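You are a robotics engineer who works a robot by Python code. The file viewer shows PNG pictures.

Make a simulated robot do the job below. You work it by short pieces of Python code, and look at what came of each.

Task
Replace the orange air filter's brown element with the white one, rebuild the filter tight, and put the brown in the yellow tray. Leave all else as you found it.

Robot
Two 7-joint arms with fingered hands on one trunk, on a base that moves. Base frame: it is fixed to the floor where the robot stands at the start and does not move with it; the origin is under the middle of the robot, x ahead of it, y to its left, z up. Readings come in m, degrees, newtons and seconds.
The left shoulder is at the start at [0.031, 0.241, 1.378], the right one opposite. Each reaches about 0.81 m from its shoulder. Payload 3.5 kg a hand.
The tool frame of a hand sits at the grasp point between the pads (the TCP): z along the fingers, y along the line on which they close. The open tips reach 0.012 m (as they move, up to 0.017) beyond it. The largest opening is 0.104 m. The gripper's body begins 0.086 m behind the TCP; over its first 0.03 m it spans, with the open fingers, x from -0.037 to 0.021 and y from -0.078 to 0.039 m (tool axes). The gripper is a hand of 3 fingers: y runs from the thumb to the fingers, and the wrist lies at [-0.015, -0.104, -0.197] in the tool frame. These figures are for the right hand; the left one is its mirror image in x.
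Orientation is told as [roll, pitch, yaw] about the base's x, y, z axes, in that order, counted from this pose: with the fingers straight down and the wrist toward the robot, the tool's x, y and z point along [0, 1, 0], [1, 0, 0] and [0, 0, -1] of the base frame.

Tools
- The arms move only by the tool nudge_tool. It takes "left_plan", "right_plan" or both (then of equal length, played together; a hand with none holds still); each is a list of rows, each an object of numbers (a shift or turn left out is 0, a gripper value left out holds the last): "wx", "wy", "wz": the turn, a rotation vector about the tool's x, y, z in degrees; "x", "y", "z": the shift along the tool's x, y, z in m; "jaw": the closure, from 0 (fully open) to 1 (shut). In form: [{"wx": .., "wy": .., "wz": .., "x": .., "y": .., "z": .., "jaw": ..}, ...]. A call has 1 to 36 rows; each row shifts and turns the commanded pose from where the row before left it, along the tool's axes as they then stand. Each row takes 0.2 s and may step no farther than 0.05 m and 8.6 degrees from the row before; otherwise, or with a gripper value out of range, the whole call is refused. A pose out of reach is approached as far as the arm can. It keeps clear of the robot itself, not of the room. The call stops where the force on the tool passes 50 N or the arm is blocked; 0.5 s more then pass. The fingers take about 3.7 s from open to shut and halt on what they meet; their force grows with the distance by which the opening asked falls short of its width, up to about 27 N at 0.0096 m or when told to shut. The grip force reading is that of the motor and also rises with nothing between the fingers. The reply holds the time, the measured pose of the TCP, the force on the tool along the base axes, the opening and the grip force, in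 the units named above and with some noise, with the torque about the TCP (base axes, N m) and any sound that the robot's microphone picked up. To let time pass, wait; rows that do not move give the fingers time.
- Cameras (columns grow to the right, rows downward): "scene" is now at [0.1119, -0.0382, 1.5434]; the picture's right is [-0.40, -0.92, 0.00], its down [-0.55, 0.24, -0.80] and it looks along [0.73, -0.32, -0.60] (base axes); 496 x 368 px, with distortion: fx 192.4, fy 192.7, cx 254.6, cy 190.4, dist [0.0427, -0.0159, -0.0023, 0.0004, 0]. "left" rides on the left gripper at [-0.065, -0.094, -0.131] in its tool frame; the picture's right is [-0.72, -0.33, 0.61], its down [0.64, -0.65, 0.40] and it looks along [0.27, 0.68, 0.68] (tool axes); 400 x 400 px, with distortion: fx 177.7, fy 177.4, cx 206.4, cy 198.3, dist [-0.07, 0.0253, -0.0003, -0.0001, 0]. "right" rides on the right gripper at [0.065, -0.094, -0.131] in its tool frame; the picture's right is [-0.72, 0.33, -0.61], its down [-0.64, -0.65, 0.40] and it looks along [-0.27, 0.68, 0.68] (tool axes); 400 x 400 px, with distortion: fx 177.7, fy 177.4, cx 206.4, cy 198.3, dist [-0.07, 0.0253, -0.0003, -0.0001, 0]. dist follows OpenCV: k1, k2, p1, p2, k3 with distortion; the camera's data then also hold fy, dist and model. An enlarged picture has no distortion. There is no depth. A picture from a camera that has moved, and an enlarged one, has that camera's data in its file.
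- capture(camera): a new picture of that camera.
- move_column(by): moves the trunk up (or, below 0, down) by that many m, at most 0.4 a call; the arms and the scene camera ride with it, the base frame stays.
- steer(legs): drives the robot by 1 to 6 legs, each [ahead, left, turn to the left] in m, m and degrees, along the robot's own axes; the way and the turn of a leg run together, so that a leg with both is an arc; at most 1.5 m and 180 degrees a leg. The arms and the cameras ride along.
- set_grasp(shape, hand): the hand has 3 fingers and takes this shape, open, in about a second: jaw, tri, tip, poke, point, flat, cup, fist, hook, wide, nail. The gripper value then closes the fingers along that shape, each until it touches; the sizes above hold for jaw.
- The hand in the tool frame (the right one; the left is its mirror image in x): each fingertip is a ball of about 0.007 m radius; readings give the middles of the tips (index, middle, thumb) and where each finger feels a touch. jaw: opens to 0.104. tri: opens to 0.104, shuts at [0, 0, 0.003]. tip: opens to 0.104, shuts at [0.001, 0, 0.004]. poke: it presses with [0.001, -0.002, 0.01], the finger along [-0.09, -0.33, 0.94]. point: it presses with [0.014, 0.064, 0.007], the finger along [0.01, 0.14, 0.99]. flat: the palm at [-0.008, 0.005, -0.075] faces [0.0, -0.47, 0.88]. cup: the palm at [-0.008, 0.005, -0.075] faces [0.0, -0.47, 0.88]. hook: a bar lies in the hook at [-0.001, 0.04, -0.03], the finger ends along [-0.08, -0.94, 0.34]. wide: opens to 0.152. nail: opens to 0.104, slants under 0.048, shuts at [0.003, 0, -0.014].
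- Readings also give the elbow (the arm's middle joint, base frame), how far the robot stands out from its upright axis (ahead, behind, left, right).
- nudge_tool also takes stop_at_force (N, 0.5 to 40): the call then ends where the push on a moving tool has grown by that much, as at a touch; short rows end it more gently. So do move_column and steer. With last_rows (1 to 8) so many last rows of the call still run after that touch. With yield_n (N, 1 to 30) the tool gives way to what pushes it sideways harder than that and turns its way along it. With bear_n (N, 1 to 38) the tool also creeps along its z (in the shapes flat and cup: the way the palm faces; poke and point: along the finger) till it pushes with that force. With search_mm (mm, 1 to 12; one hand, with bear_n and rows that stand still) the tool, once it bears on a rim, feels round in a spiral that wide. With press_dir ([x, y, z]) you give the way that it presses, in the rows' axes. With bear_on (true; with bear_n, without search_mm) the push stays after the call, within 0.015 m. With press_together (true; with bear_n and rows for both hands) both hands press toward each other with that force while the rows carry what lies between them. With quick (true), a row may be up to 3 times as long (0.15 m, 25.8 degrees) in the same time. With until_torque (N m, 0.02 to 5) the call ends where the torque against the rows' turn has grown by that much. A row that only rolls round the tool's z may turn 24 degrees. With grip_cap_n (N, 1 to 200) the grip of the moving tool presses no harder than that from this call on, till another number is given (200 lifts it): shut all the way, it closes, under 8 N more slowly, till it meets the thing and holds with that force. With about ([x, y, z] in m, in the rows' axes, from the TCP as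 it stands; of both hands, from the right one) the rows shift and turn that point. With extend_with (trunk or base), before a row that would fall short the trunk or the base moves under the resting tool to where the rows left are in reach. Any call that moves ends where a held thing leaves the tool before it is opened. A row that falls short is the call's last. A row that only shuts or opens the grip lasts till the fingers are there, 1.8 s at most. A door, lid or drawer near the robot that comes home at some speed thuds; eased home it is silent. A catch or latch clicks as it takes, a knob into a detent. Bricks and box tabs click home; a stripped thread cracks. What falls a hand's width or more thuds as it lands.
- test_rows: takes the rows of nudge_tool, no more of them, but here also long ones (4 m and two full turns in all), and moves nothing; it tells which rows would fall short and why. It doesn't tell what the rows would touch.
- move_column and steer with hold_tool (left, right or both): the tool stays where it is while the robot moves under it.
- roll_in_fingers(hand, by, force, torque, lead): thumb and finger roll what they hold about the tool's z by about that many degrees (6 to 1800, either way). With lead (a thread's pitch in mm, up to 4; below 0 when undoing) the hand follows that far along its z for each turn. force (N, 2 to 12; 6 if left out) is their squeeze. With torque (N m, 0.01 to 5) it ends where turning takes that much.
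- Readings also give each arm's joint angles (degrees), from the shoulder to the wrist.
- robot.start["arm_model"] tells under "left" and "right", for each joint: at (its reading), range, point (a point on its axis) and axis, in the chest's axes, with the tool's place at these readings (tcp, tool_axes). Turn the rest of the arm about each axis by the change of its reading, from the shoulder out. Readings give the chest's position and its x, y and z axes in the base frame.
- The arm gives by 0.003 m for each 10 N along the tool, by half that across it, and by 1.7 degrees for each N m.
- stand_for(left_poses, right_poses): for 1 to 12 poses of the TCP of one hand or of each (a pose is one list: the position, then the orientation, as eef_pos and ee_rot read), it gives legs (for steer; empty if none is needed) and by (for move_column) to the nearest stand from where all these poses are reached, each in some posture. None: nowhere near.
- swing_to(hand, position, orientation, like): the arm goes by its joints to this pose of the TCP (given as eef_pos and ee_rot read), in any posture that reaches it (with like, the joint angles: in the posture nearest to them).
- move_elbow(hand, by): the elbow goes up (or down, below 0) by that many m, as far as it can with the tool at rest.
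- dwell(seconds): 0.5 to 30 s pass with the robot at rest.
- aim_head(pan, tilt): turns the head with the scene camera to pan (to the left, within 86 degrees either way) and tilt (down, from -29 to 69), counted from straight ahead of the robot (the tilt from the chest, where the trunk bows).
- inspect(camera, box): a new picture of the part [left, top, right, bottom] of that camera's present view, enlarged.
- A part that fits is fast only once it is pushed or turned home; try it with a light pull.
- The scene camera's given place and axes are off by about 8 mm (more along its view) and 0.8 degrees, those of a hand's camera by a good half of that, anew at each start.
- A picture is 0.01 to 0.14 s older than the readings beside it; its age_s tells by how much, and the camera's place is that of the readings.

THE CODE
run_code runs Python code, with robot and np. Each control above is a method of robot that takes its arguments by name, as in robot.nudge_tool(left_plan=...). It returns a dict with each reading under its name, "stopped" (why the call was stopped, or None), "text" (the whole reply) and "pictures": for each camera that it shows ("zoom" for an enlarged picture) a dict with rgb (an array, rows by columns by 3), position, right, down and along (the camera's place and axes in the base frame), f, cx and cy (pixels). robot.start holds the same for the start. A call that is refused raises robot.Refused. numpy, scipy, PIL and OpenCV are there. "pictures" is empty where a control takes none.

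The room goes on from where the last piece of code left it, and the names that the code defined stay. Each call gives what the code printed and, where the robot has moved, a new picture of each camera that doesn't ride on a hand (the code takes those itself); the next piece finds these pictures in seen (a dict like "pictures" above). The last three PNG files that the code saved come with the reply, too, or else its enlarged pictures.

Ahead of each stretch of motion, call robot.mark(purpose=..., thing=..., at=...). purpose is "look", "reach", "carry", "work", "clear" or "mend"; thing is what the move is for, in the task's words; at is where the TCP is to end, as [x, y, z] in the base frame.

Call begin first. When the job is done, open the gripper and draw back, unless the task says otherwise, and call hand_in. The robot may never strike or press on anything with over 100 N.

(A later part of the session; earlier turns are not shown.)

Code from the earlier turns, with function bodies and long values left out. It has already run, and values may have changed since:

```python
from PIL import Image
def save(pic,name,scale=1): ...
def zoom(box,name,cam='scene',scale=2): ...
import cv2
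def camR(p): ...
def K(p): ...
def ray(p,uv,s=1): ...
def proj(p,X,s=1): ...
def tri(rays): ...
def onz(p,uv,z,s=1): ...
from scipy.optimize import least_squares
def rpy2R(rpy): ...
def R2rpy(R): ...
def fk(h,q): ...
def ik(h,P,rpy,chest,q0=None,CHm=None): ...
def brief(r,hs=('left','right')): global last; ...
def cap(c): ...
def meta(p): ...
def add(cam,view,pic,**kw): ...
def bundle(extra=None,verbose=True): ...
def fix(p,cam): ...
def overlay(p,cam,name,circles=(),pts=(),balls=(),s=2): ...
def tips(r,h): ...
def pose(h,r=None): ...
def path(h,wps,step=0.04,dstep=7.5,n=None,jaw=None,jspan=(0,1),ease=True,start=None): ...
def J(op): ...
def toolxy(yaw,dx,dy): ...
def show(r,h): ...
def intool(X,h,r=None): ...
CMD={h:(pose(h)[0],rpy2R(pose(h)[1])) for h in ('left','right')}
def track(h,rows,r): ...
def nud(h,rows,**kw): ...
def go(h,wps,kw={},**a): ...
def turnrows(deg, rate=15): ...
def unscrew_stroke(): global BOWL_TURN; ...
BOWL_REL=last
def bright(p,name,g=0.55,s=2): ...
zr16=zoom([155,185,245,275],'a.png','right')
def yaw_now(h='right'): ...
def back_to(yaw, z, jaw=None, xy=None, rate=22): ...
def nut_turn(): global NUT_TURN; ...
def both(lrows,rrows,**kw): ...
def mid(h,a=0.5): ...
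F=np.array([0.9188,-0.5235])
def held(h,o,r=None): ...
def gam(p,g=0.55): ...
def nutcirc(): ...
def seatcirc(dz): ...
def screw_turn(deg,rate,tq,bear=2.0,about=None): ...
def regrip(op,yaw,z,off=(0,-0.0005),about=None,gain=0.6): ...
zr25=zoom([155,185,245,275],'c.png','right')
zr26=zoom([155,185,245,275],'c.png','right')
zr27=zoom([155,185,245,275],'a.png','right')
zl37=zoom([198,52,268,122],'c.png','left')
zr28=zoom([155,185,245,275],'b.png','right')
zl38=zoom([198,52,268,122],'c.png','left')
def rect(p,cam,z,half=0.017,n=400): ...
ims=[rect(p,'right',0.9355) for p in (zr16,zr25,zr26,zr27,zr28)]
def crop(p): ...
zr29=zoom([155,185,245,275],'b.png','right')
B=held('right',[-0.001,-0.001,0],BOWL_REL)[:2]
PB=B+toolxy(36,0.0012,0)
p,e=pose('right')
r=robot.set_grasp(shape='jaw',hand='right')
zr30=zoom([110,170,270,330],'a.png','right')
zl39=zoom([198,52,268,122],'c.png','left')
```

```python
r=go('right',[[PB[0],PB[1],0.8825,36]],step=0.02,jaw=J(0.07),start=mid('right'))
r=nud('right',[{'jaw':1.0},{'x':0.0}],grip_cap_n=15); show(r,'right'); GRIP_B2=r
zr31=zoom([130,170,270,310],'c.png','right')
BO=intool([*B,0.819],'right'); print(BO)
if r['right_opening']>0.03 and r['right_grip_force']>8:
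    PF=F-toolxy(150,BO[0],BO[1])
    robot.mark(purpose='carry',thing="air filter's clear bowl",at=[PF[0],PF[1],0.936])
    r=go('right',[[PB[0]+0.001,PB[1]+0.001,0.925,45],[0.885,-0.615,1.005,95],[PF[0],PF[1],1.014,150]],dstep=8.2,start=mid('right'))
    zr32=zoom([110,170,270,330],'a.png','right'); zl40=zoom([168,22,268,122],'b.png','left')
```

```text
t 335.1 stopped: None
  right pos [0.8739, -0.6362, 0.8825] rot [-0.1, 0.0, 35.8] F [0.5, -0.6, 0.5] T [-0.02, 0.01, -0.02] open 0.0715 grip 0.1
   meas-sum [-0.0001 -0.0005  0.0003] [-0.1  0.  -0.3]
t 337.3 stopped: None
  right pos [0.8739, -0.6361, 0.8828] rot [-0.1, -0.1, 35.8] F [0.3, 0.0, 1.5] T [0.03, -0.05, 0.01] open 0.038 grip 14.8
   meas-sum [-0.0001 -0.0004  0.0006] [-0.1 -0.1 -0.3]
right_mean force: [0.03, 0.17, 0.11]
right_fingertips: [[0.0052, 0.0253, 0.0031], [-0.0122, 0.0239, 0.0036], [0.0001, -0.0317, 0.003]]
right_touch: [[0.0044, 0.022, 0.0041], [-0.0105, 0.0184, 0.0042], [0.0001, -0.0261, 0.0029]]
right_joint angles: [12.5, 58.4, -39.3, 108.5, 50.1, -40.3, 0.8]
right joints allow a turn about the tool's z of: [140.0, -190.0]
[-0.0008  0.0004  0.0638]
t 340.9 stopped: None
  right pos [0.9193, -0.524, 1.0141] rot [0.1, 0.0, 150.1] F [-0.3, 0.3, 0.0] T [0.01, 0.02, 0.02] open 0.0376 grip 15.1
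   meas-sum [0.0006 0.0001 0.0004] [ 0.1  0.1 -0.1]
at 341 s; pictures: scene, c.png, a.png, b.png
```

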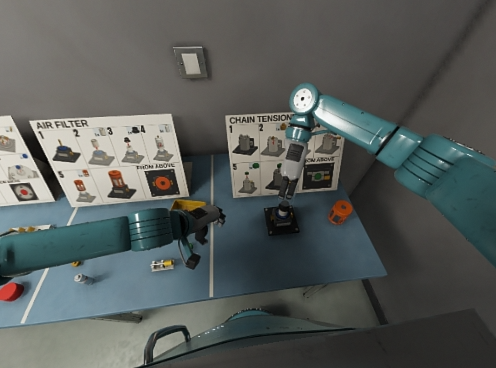

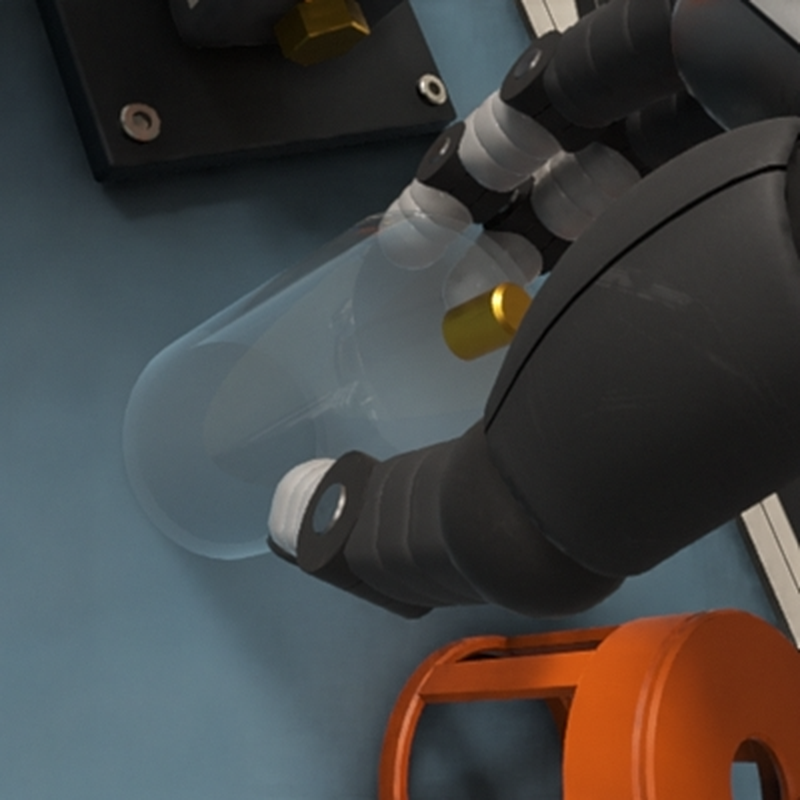

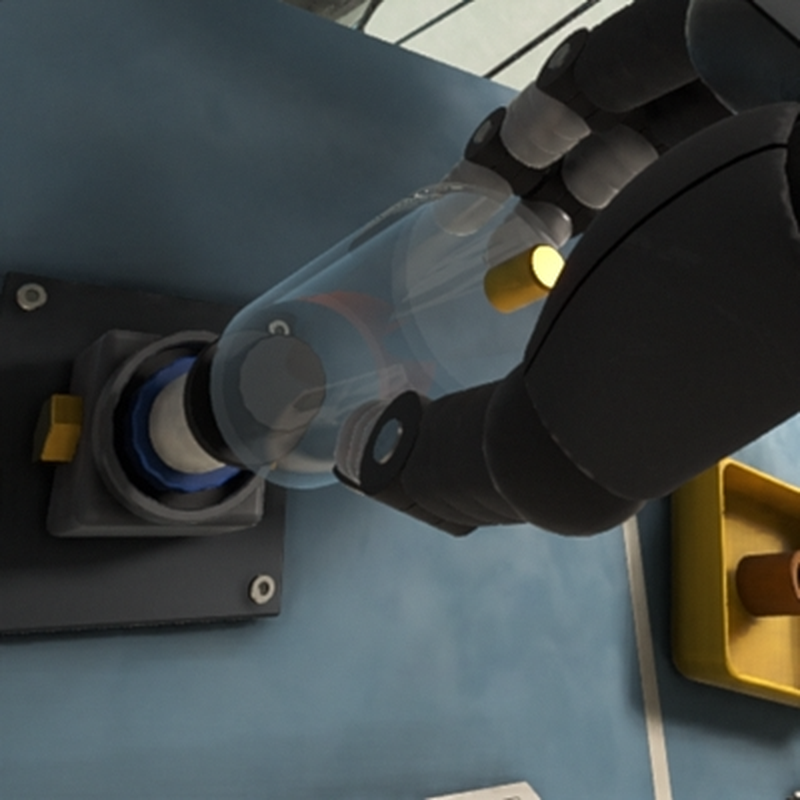

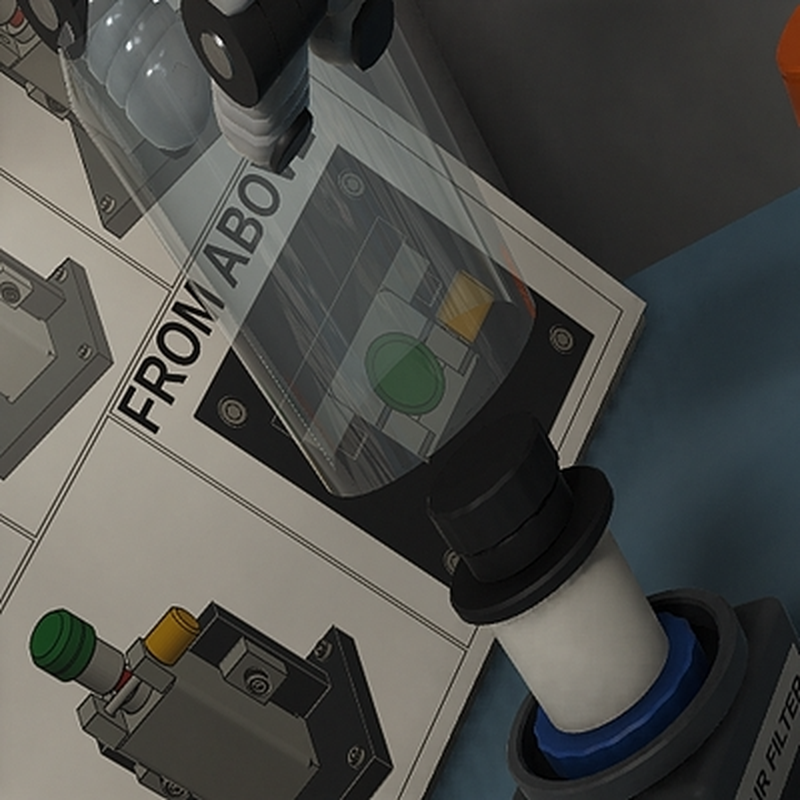

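```python
z20=zoom([256,176,316,228],'c.png')
def bowlcirc(o,t=(0,0)):
    return [(held('right',[o[0],o[1],0.0635]),0.0245),(held('right',[o[0]+t[0],o[1]+t[1],-0.029]),0.004),([*F,0.9357],0.013),([*F,0.9175],0.019),([*F,0.8735],0.029)]
cs=bowlcirc((-0.001,-0.0022))
overlay(gam(zr32,0.7),'right','a.png',cs); overlay(gam(zl40,0.7),'left','b.png',cs); overlay(gam(z20,0.7),'scene','c.png',cs)
```

```text
at 341 s; pictures: a.png, b.png, c.png
```

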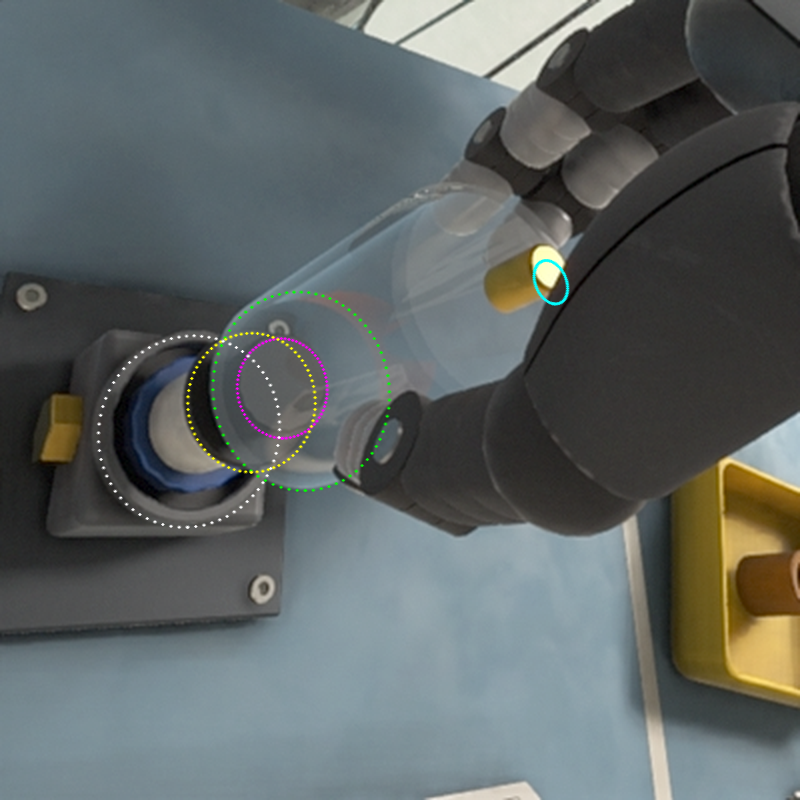

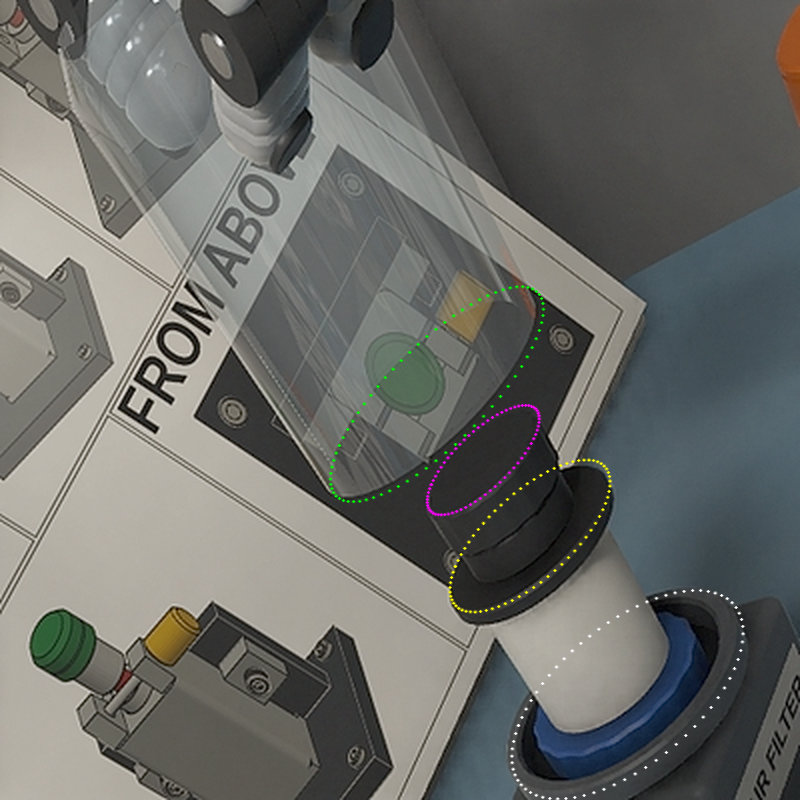

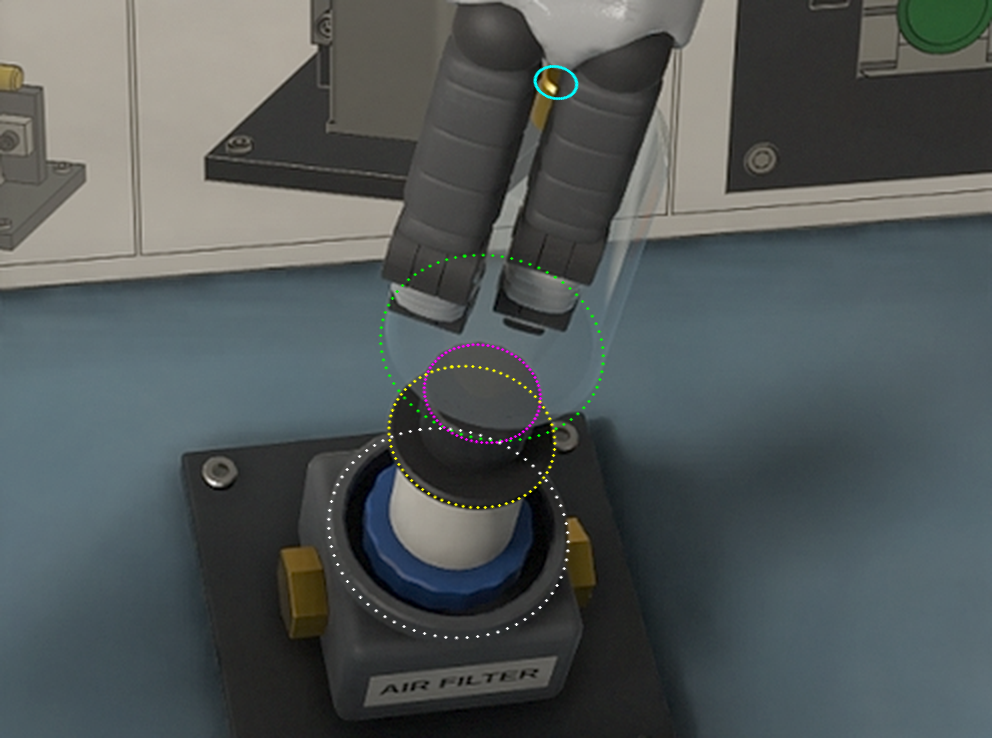

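```python
BO=np.array([-0.001,-0.0022]); PF=F-toolxy(150,*BO); print(PF)
r=go('right',[[PF[0],PF[1],0.995,150],[PF[0],PF[1],0.945,150]],step=0.005,ease=False,start=mid('right'),kw=dict(stop_at_force=3))
zr33=zoom([130,170,270,310],'a.png','right'); zl41=zoom([205,65,275,135],'b.png','left'); z21=zoom([262,192,306,232],'c.png')
cs=bowlcirc(BO)[:2]+[([*F,0.8735],0.029),([*F,0.8735],0.0255)]
overlay(gam(zr33,0.7),'right','a.png',cs); overlay(gam(zl41,0.7),'left','b.png',cs); overlay(gam(z21,0.7),'scene','c.png',cs); print(cs[0])
```

```text
[ 0.9164 -0.5233]
t 344.3 stopped: None
  right pos [0.9163, -0.5228, 0.9447] rot [0.0, 0.1, 150.0] F [0.7, -0.4, -0.8] T [0.0, 0.01, -0.04] open 0.0376 grip 14.6
   meas-sum [ 0.0002  0.0004 -0.0001] [ 0.   0.1 -0. ]
(array([ 0.9188, -0.5231,  0.8812]), 0.0245)
at 344 s; pictures: scene, a.png, b.png, c.png
```

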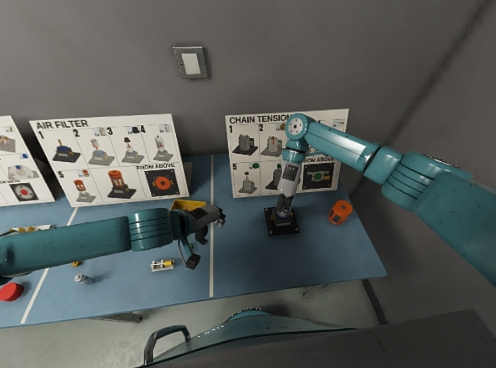

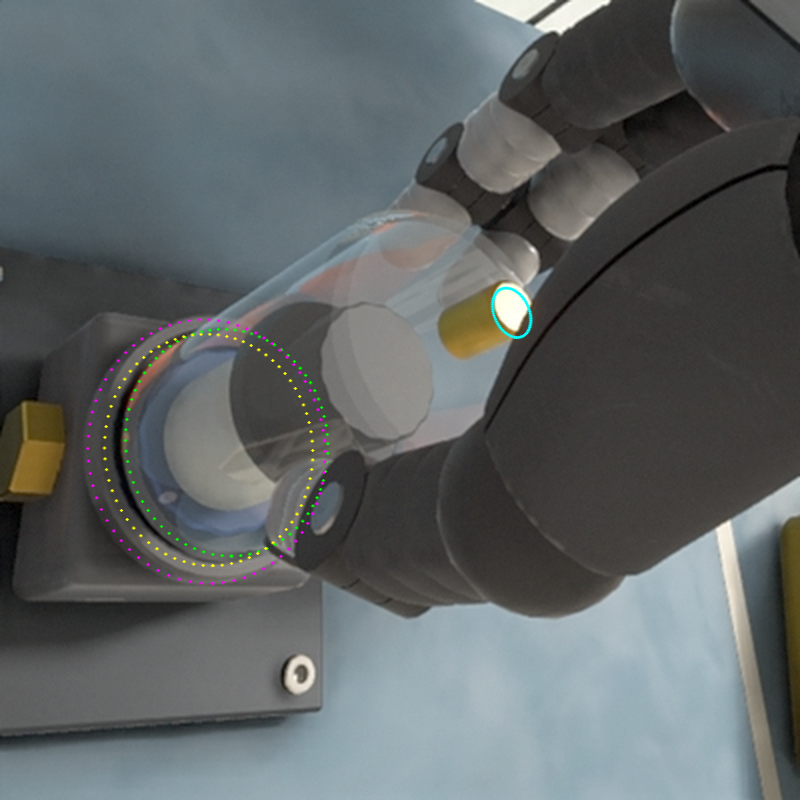

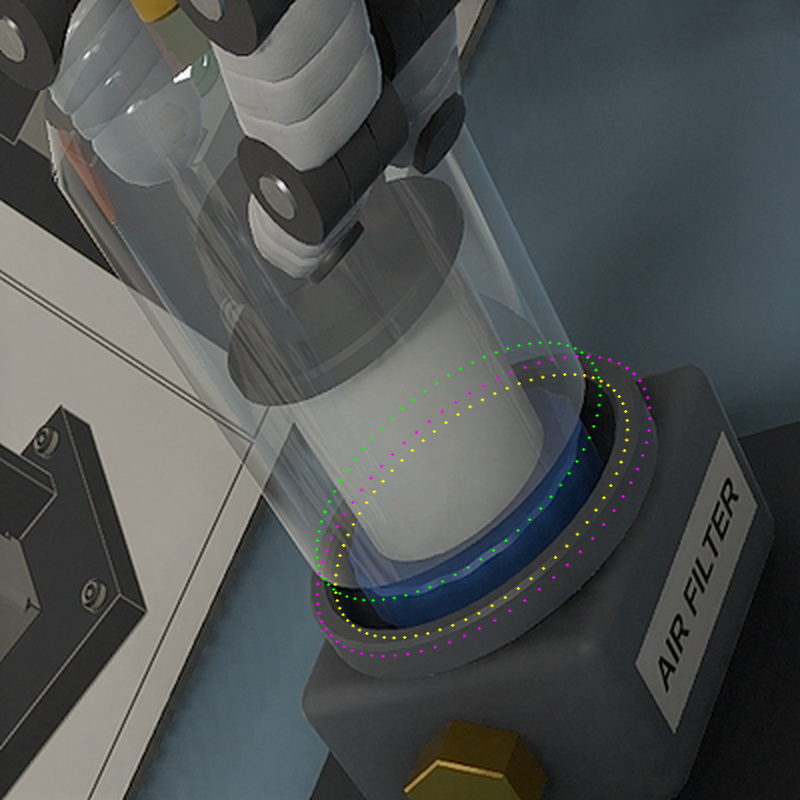

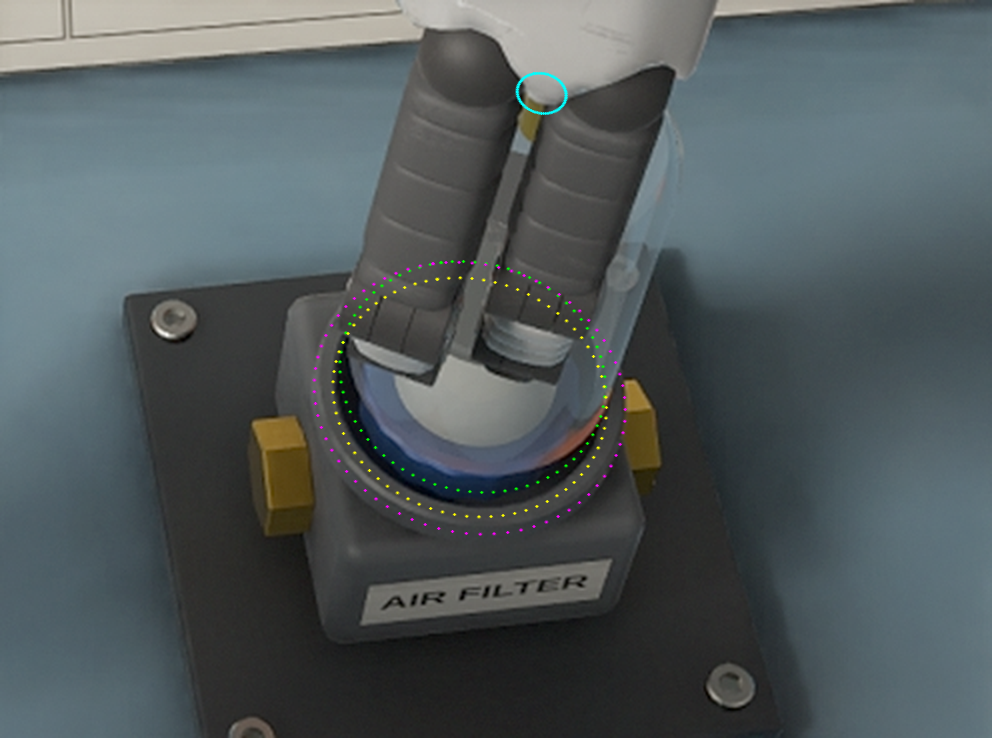

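```python
bright(zl41,'a.png',0.6,3); bright(z21,'b.png',0.6,2); bright(zr33,'c.png',0.6,3)
```

```text
at 344 s; pictures: a.png, b.png, c.png
```

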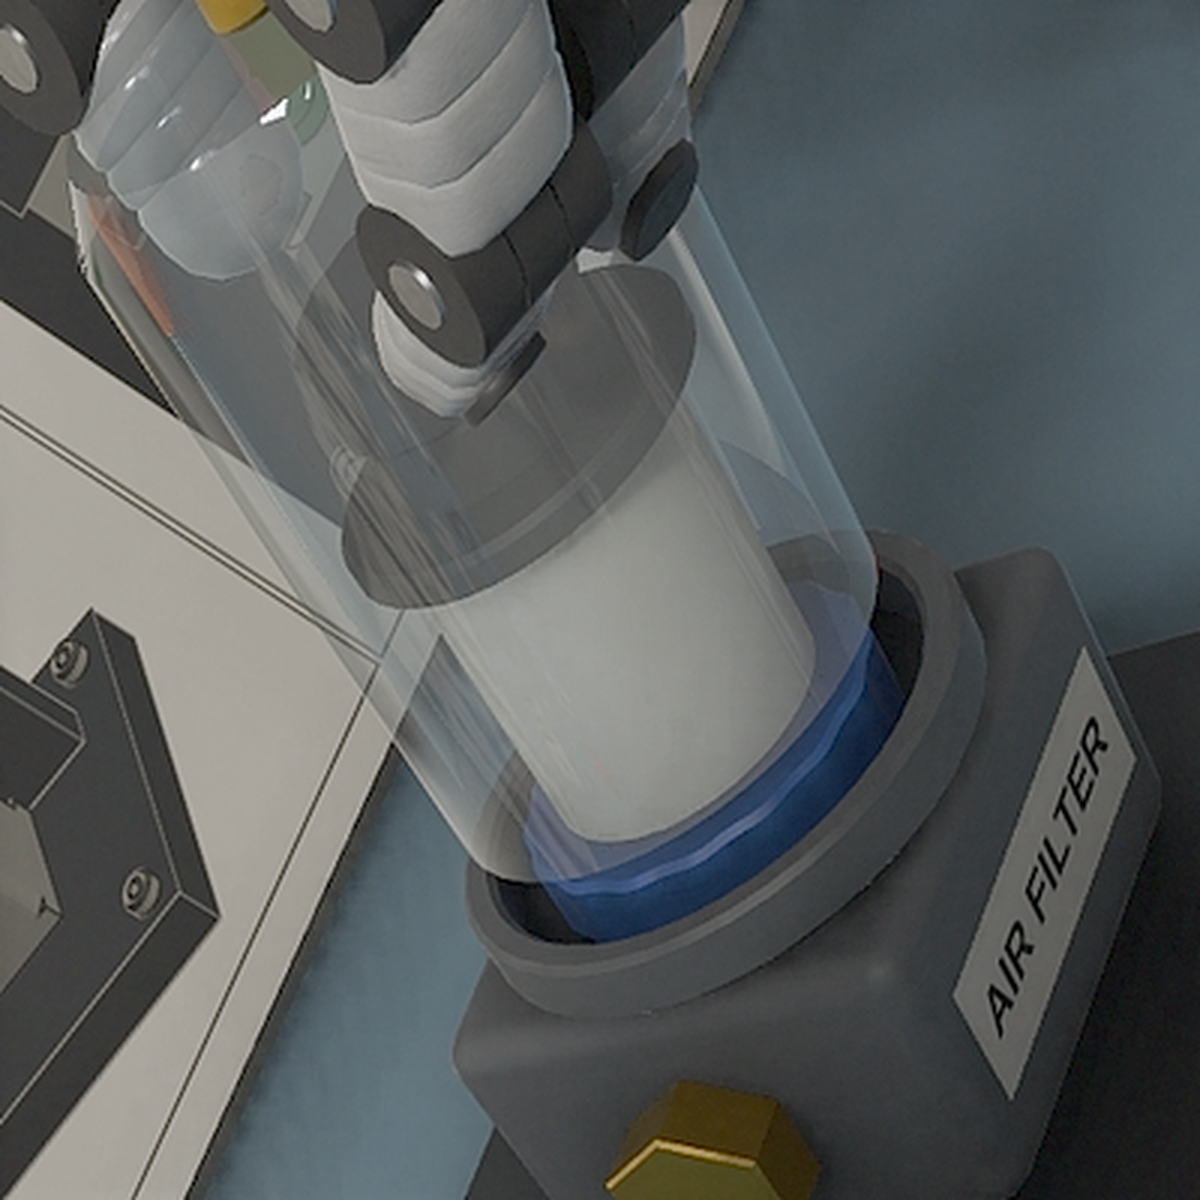

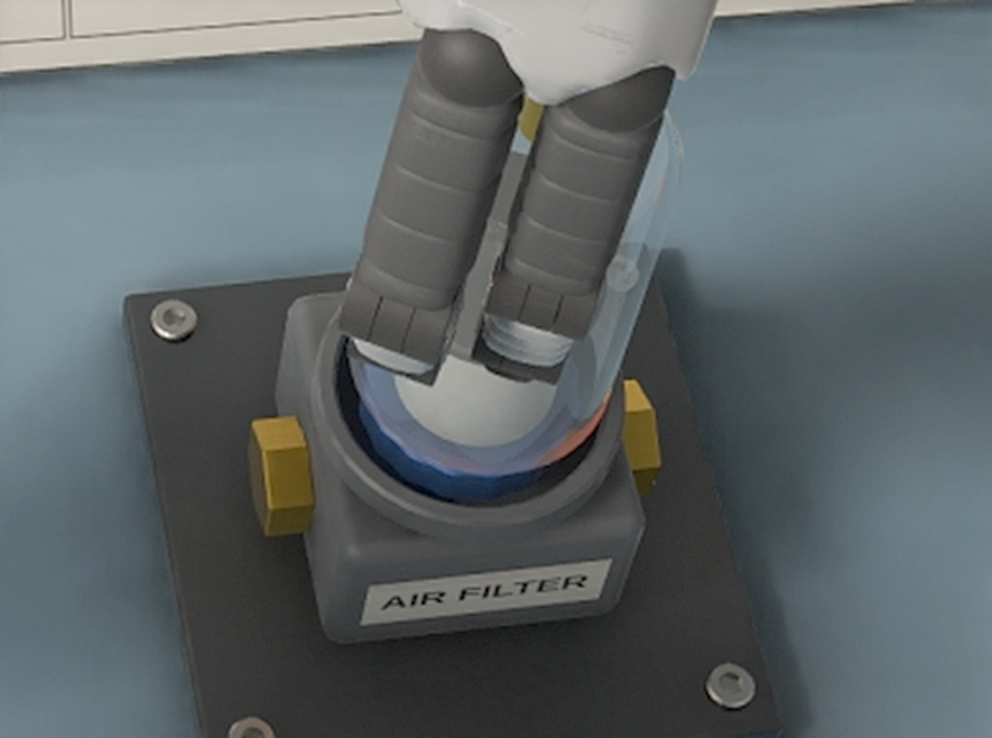

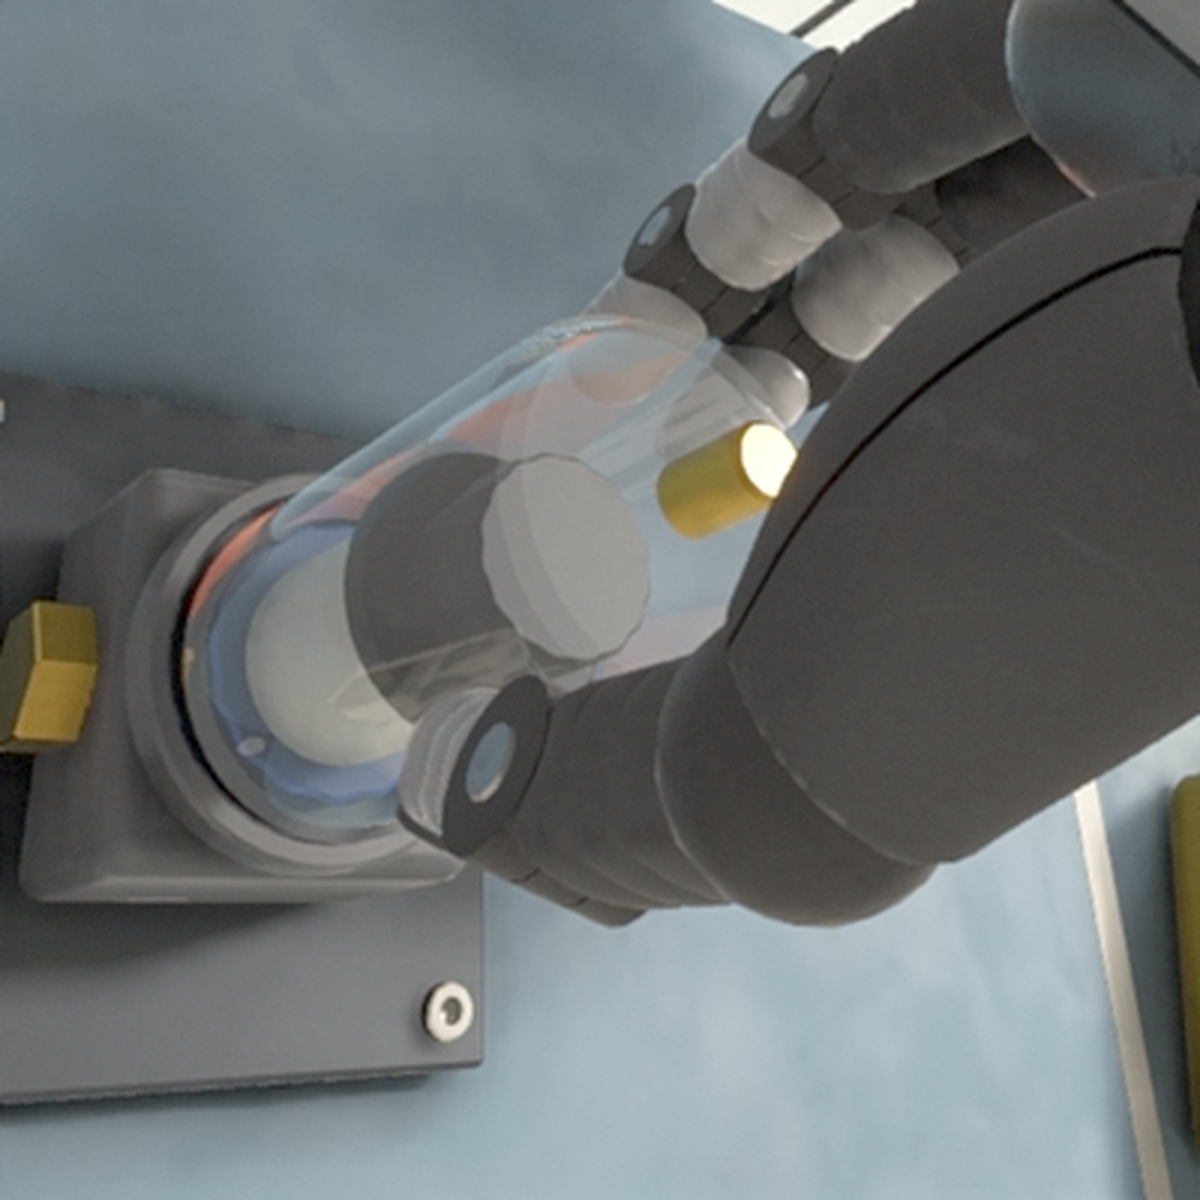

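```python
VIEWS=[(fix(zl41,'left'),3),(fix(z21,'scene'),2),(fix(zr33,'right'),3)]
collar=[[(497,888),(512,922),(560,943),(640,935),(720,903),(810,838),(880,755),(921,660),(917,595),(885,560)],
        [(335,372),(345,425),(385,475),(440,502),(490,507),(550,490),(595,445)],
        [(170,665),(183,595),(225,530),(185,740),(235,805)]]
rim=[[(480,868),(520,881),(580,879),(660,853),(740,806),(820,722),(868,635),(878,580)],
     [(350,355),(365,408),(410,455),(490,475),(550,460),(595,420)],
     [(183,665),(192,600),(225,545),(197,735),(245,805),(335,842)]]
elem=[[(575,828),(615,843),(680,826),(750,773),(806,695),(814,655)],[(398,390),(425,430),(478,447),(525,434),(553,398)],[(246,650),(262,715),(335,766),(275,585)]]
sil=[[(85,272),(165,400),(325,630),(455,835),(700,190),(790,380),(865,535)],[(678,190),(655,270),(625,365)],[(530,335),(400,418),(290,490)]]
def circres(pts,c,rad,sh):
    o=[]
    for (q,s),P,d in zip(VIEWS,pts,sh):
        for uv in P:
            X=onz(q,np.array(uv)+d,c[2],s); o.append(np.linalg.norm(X[:2]-c[:2])-rad)
    return o
def fres(x):
    sh=x[:6].reshape(3,2)*1000; c=x[6:9]; rad=x[9]; ax=np.r_[x[10:12],1]
    o=circres(collar,np.r_[F,x[12]],x[13],sh)+circres(rim,c,rad,sh)
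    for (q,s),P,d in zip(VIEWS,sil,sh):
        for uv in P:
            a,v=ray(q,np.array(uv)+d,s); n=np.cross(v,ax); o.append(abs((c-a)@n)/np.linalg.norm(n)-rad)
    return np.r_[np.array(o)*1000,x[:6]*1000*0.03]
s=least_squares(fres,np.r_[np.zeros(6),F,0.881,0.0245,0,0,0.8735,0.025],x_scale=0.001); x=s.x
print('shifts',x[:6]*1000,'rim off mm',(x[6:8]-F)*1000,'z',x[8],'r',x[9],'tilt deg',np.degrees(x[10:12]),'collar',x[12:],'rms',np.sqrt(np.mean(s.fun**2)))
```

```text
shifts [ 5.294  -1.4423  0.2614  4.0071 -6.6928  7.2031] rim off mm [ 1.886  -1.5786] z 0.8813199738186293 r 0.024290423087043832 tilt deg [-0.2262 -1.0346] collar [0.8749 0.0252] rms 0.30753590073003456
at 344 s; pictures: none, as the robot has not moved
```

```python
d=rpy2R([0,0,150]).T@np.array([-0.0017,0.0012,0])
rows=[{'x':float(d[0]/2),'y':float(d[1]/2),'z':0.001}]*2+[{'z':0.0012}]*10
r=nud('right',rows,stop_at_force=3); show(r,'right')
zr34=zoom([130,170,270,310],'a.png','right'); zl42=zoom([205,65,275,135],'b.png','left'); z22=zoom([262,192,306,232],'c.png')
bright(zl42,'a.png',0.6,3); bright(z22,'b.png',0.6,2); bright(zr34,'c.png',0.6,2)
```

```text
t 346.8 stopped: stopped in row 10 (right hand): the force on the tool changed by as much as was asked; the commanded pose now lies on the row's line, as far along as the tool got
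  right pos [0.9142, -0.5204, 0.9367] rot [0.0, -0.1, 149.9] F [2.3, -0.1, 1.0] T [0.05, 0.07, -0.02] open 0.0367 grip 15.6
   meas-sum [0. 0. 0.] [ 0. -0.  0.]
right_fingertips: [[0.0052, 0.0238, 0.004], [-0.0111, 0.0229, 0.0036], [0.0001, -0.0317, 0.003]]
right_touch: [[0.0053, 0.0204, 0.0042], [-0.0095, 0.0193, 0.0044], [0.0007, -0.0274, 0.0028]]
right_joint angles: [61.2, 22.2, -68.2, 60.4, 93.7, -99.3, -115.4]
right joints allow a turn about the tool's z of: [220.0, -80.0]
stopped in row 10 (right hand): the force on the tool changed by as much as was asked; the commanded pose now lies on the row's line, as far along as the tool got
at 347 s; pictures: scene, a.png, b.png, c.png
```

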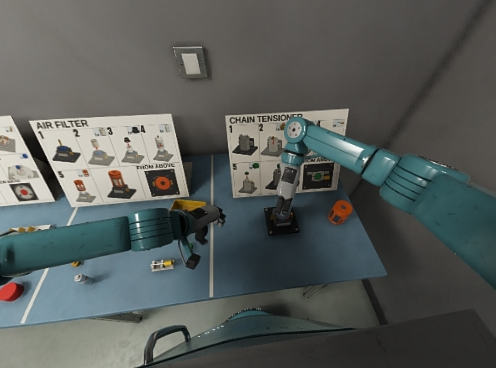

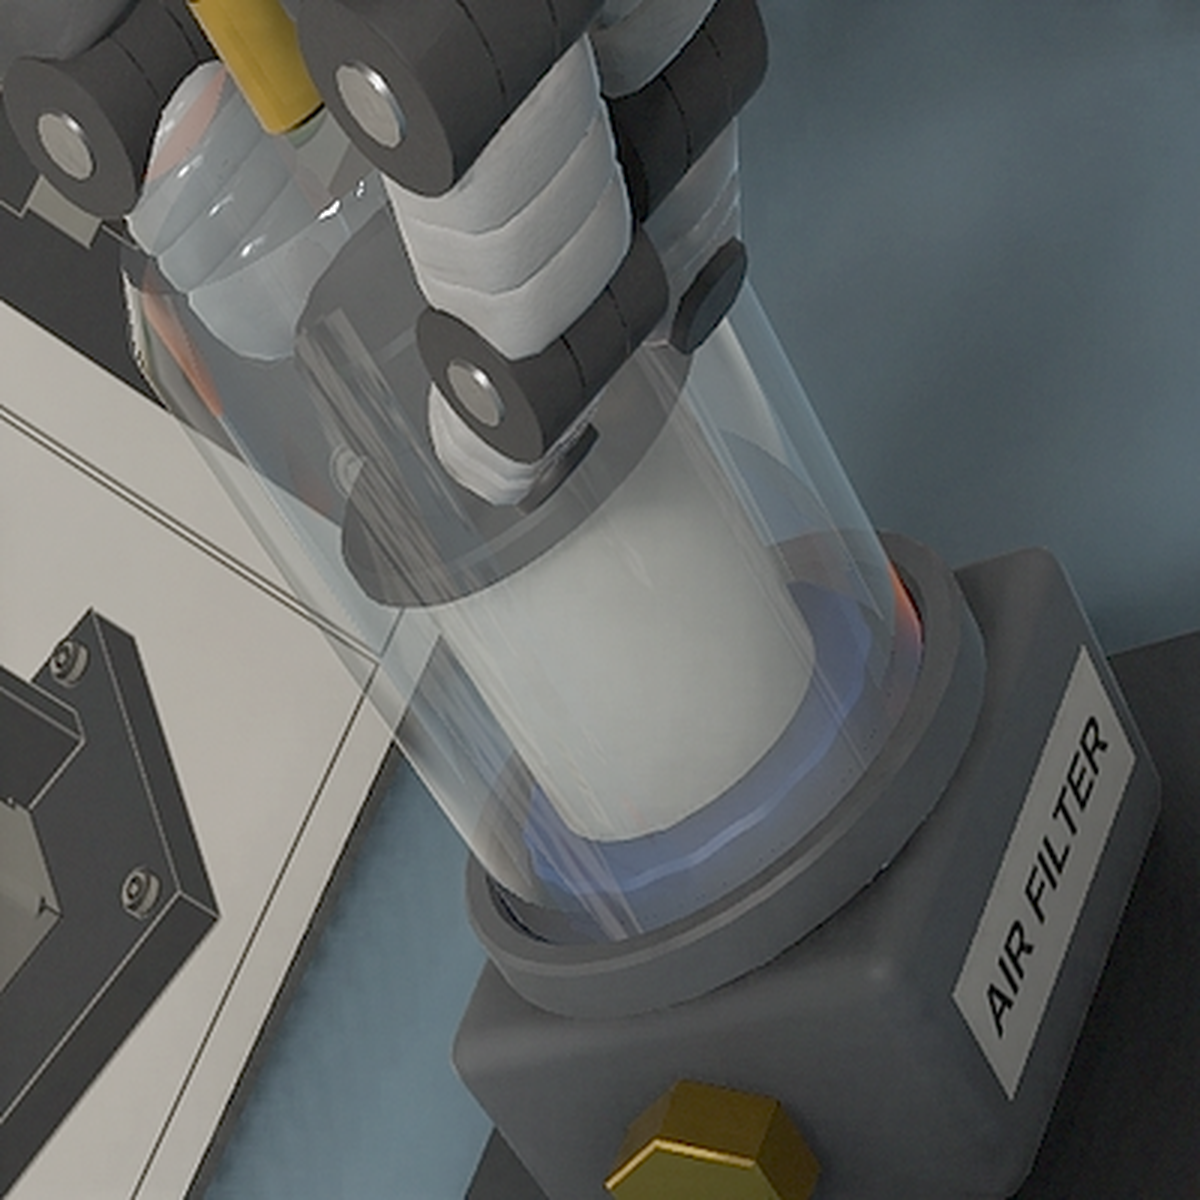

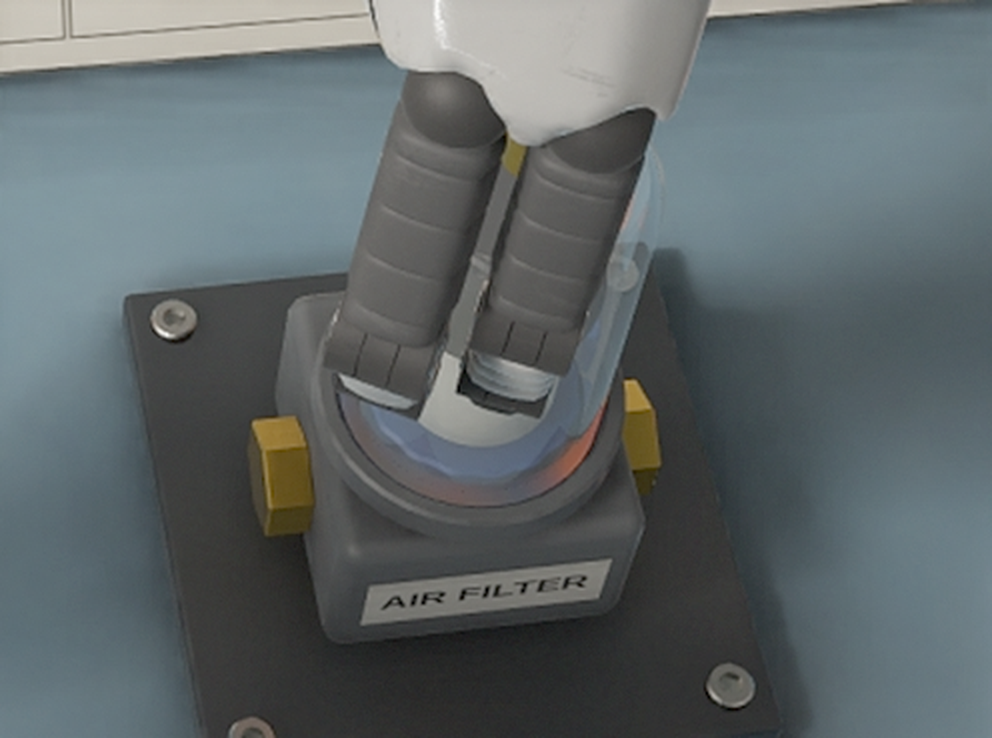

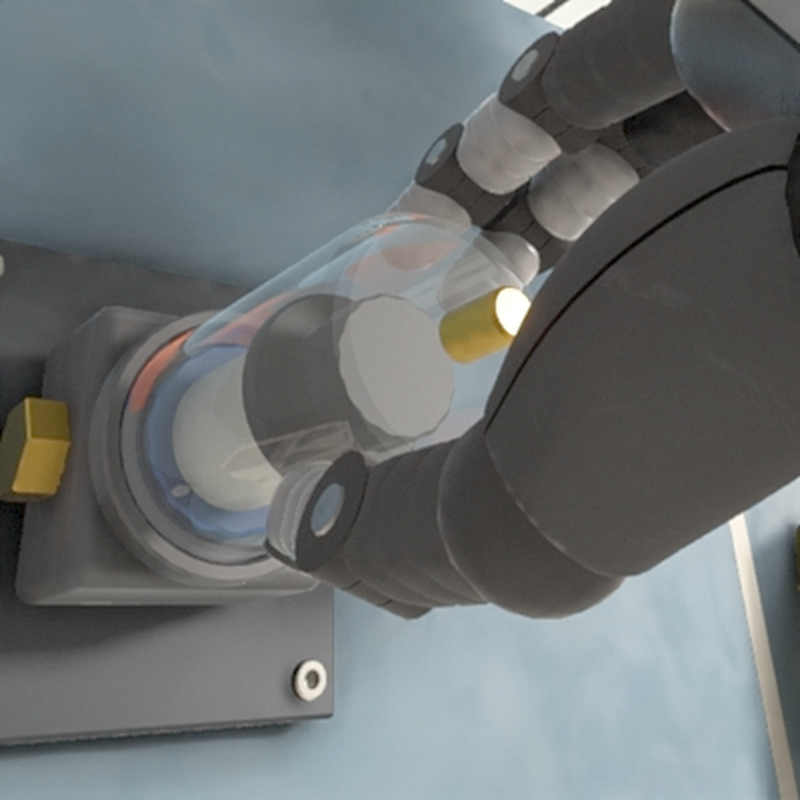

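```python
robot.mark(purpose='work',thing="air filter's clear bowl",at=[F[0],F[1],0.930])
d=rpy2R([0,0,150]).T@np.array([0.0008,-0.001,0])
y0=yaw_now()
r=nud('right',[{'x':float(d[0]),'y':float(d[1]),'wz':3}]+turnrows(-184,12),about=[-0.0007,-0.004,0],bear_n=3,until_torque=0.25); BT=y0-yaw_now(); show(r,'right')
zr35=zoom([130,170,270,310],'a.png','right'); zl43=zoom([205,65,275,135],'b.png','left'); bright(zl43,'b.png',0.6,3)
```

```text
t 350.9 stopped: None
  right pos [0.9211, -0.5245, 0.9348] rot [0.2, -0.3, -37.3] F [-3.0, 3.1, 2.9] T [0.04, 0.08, 0.02] open 0.0383 grip 15.3
   meas-sum [ 0.0061 -0.0031 -0.0019] [ 0.2 -0.4 -0.2]
right_fingertips: [[0.0052, 0.0238, 0.004], [-0.0111, 0.0229, 0.0036], [0.0008, -0.0333, 0.0036]]
right_touch: [[0.0042, 0.0197, 0.0038], [-0.0091, 0.0184, 0.0038], [0.0005, -0.0278, 0.0035]]
right_joint angles: [23.4, 16.5, -43.3, 108.4, -10.9, -104.0, 74.6]
right joints allow a turn about the tool's z of: [30.0, -260.0]
at 351 s; pictures: scene, a.png, b.png
```

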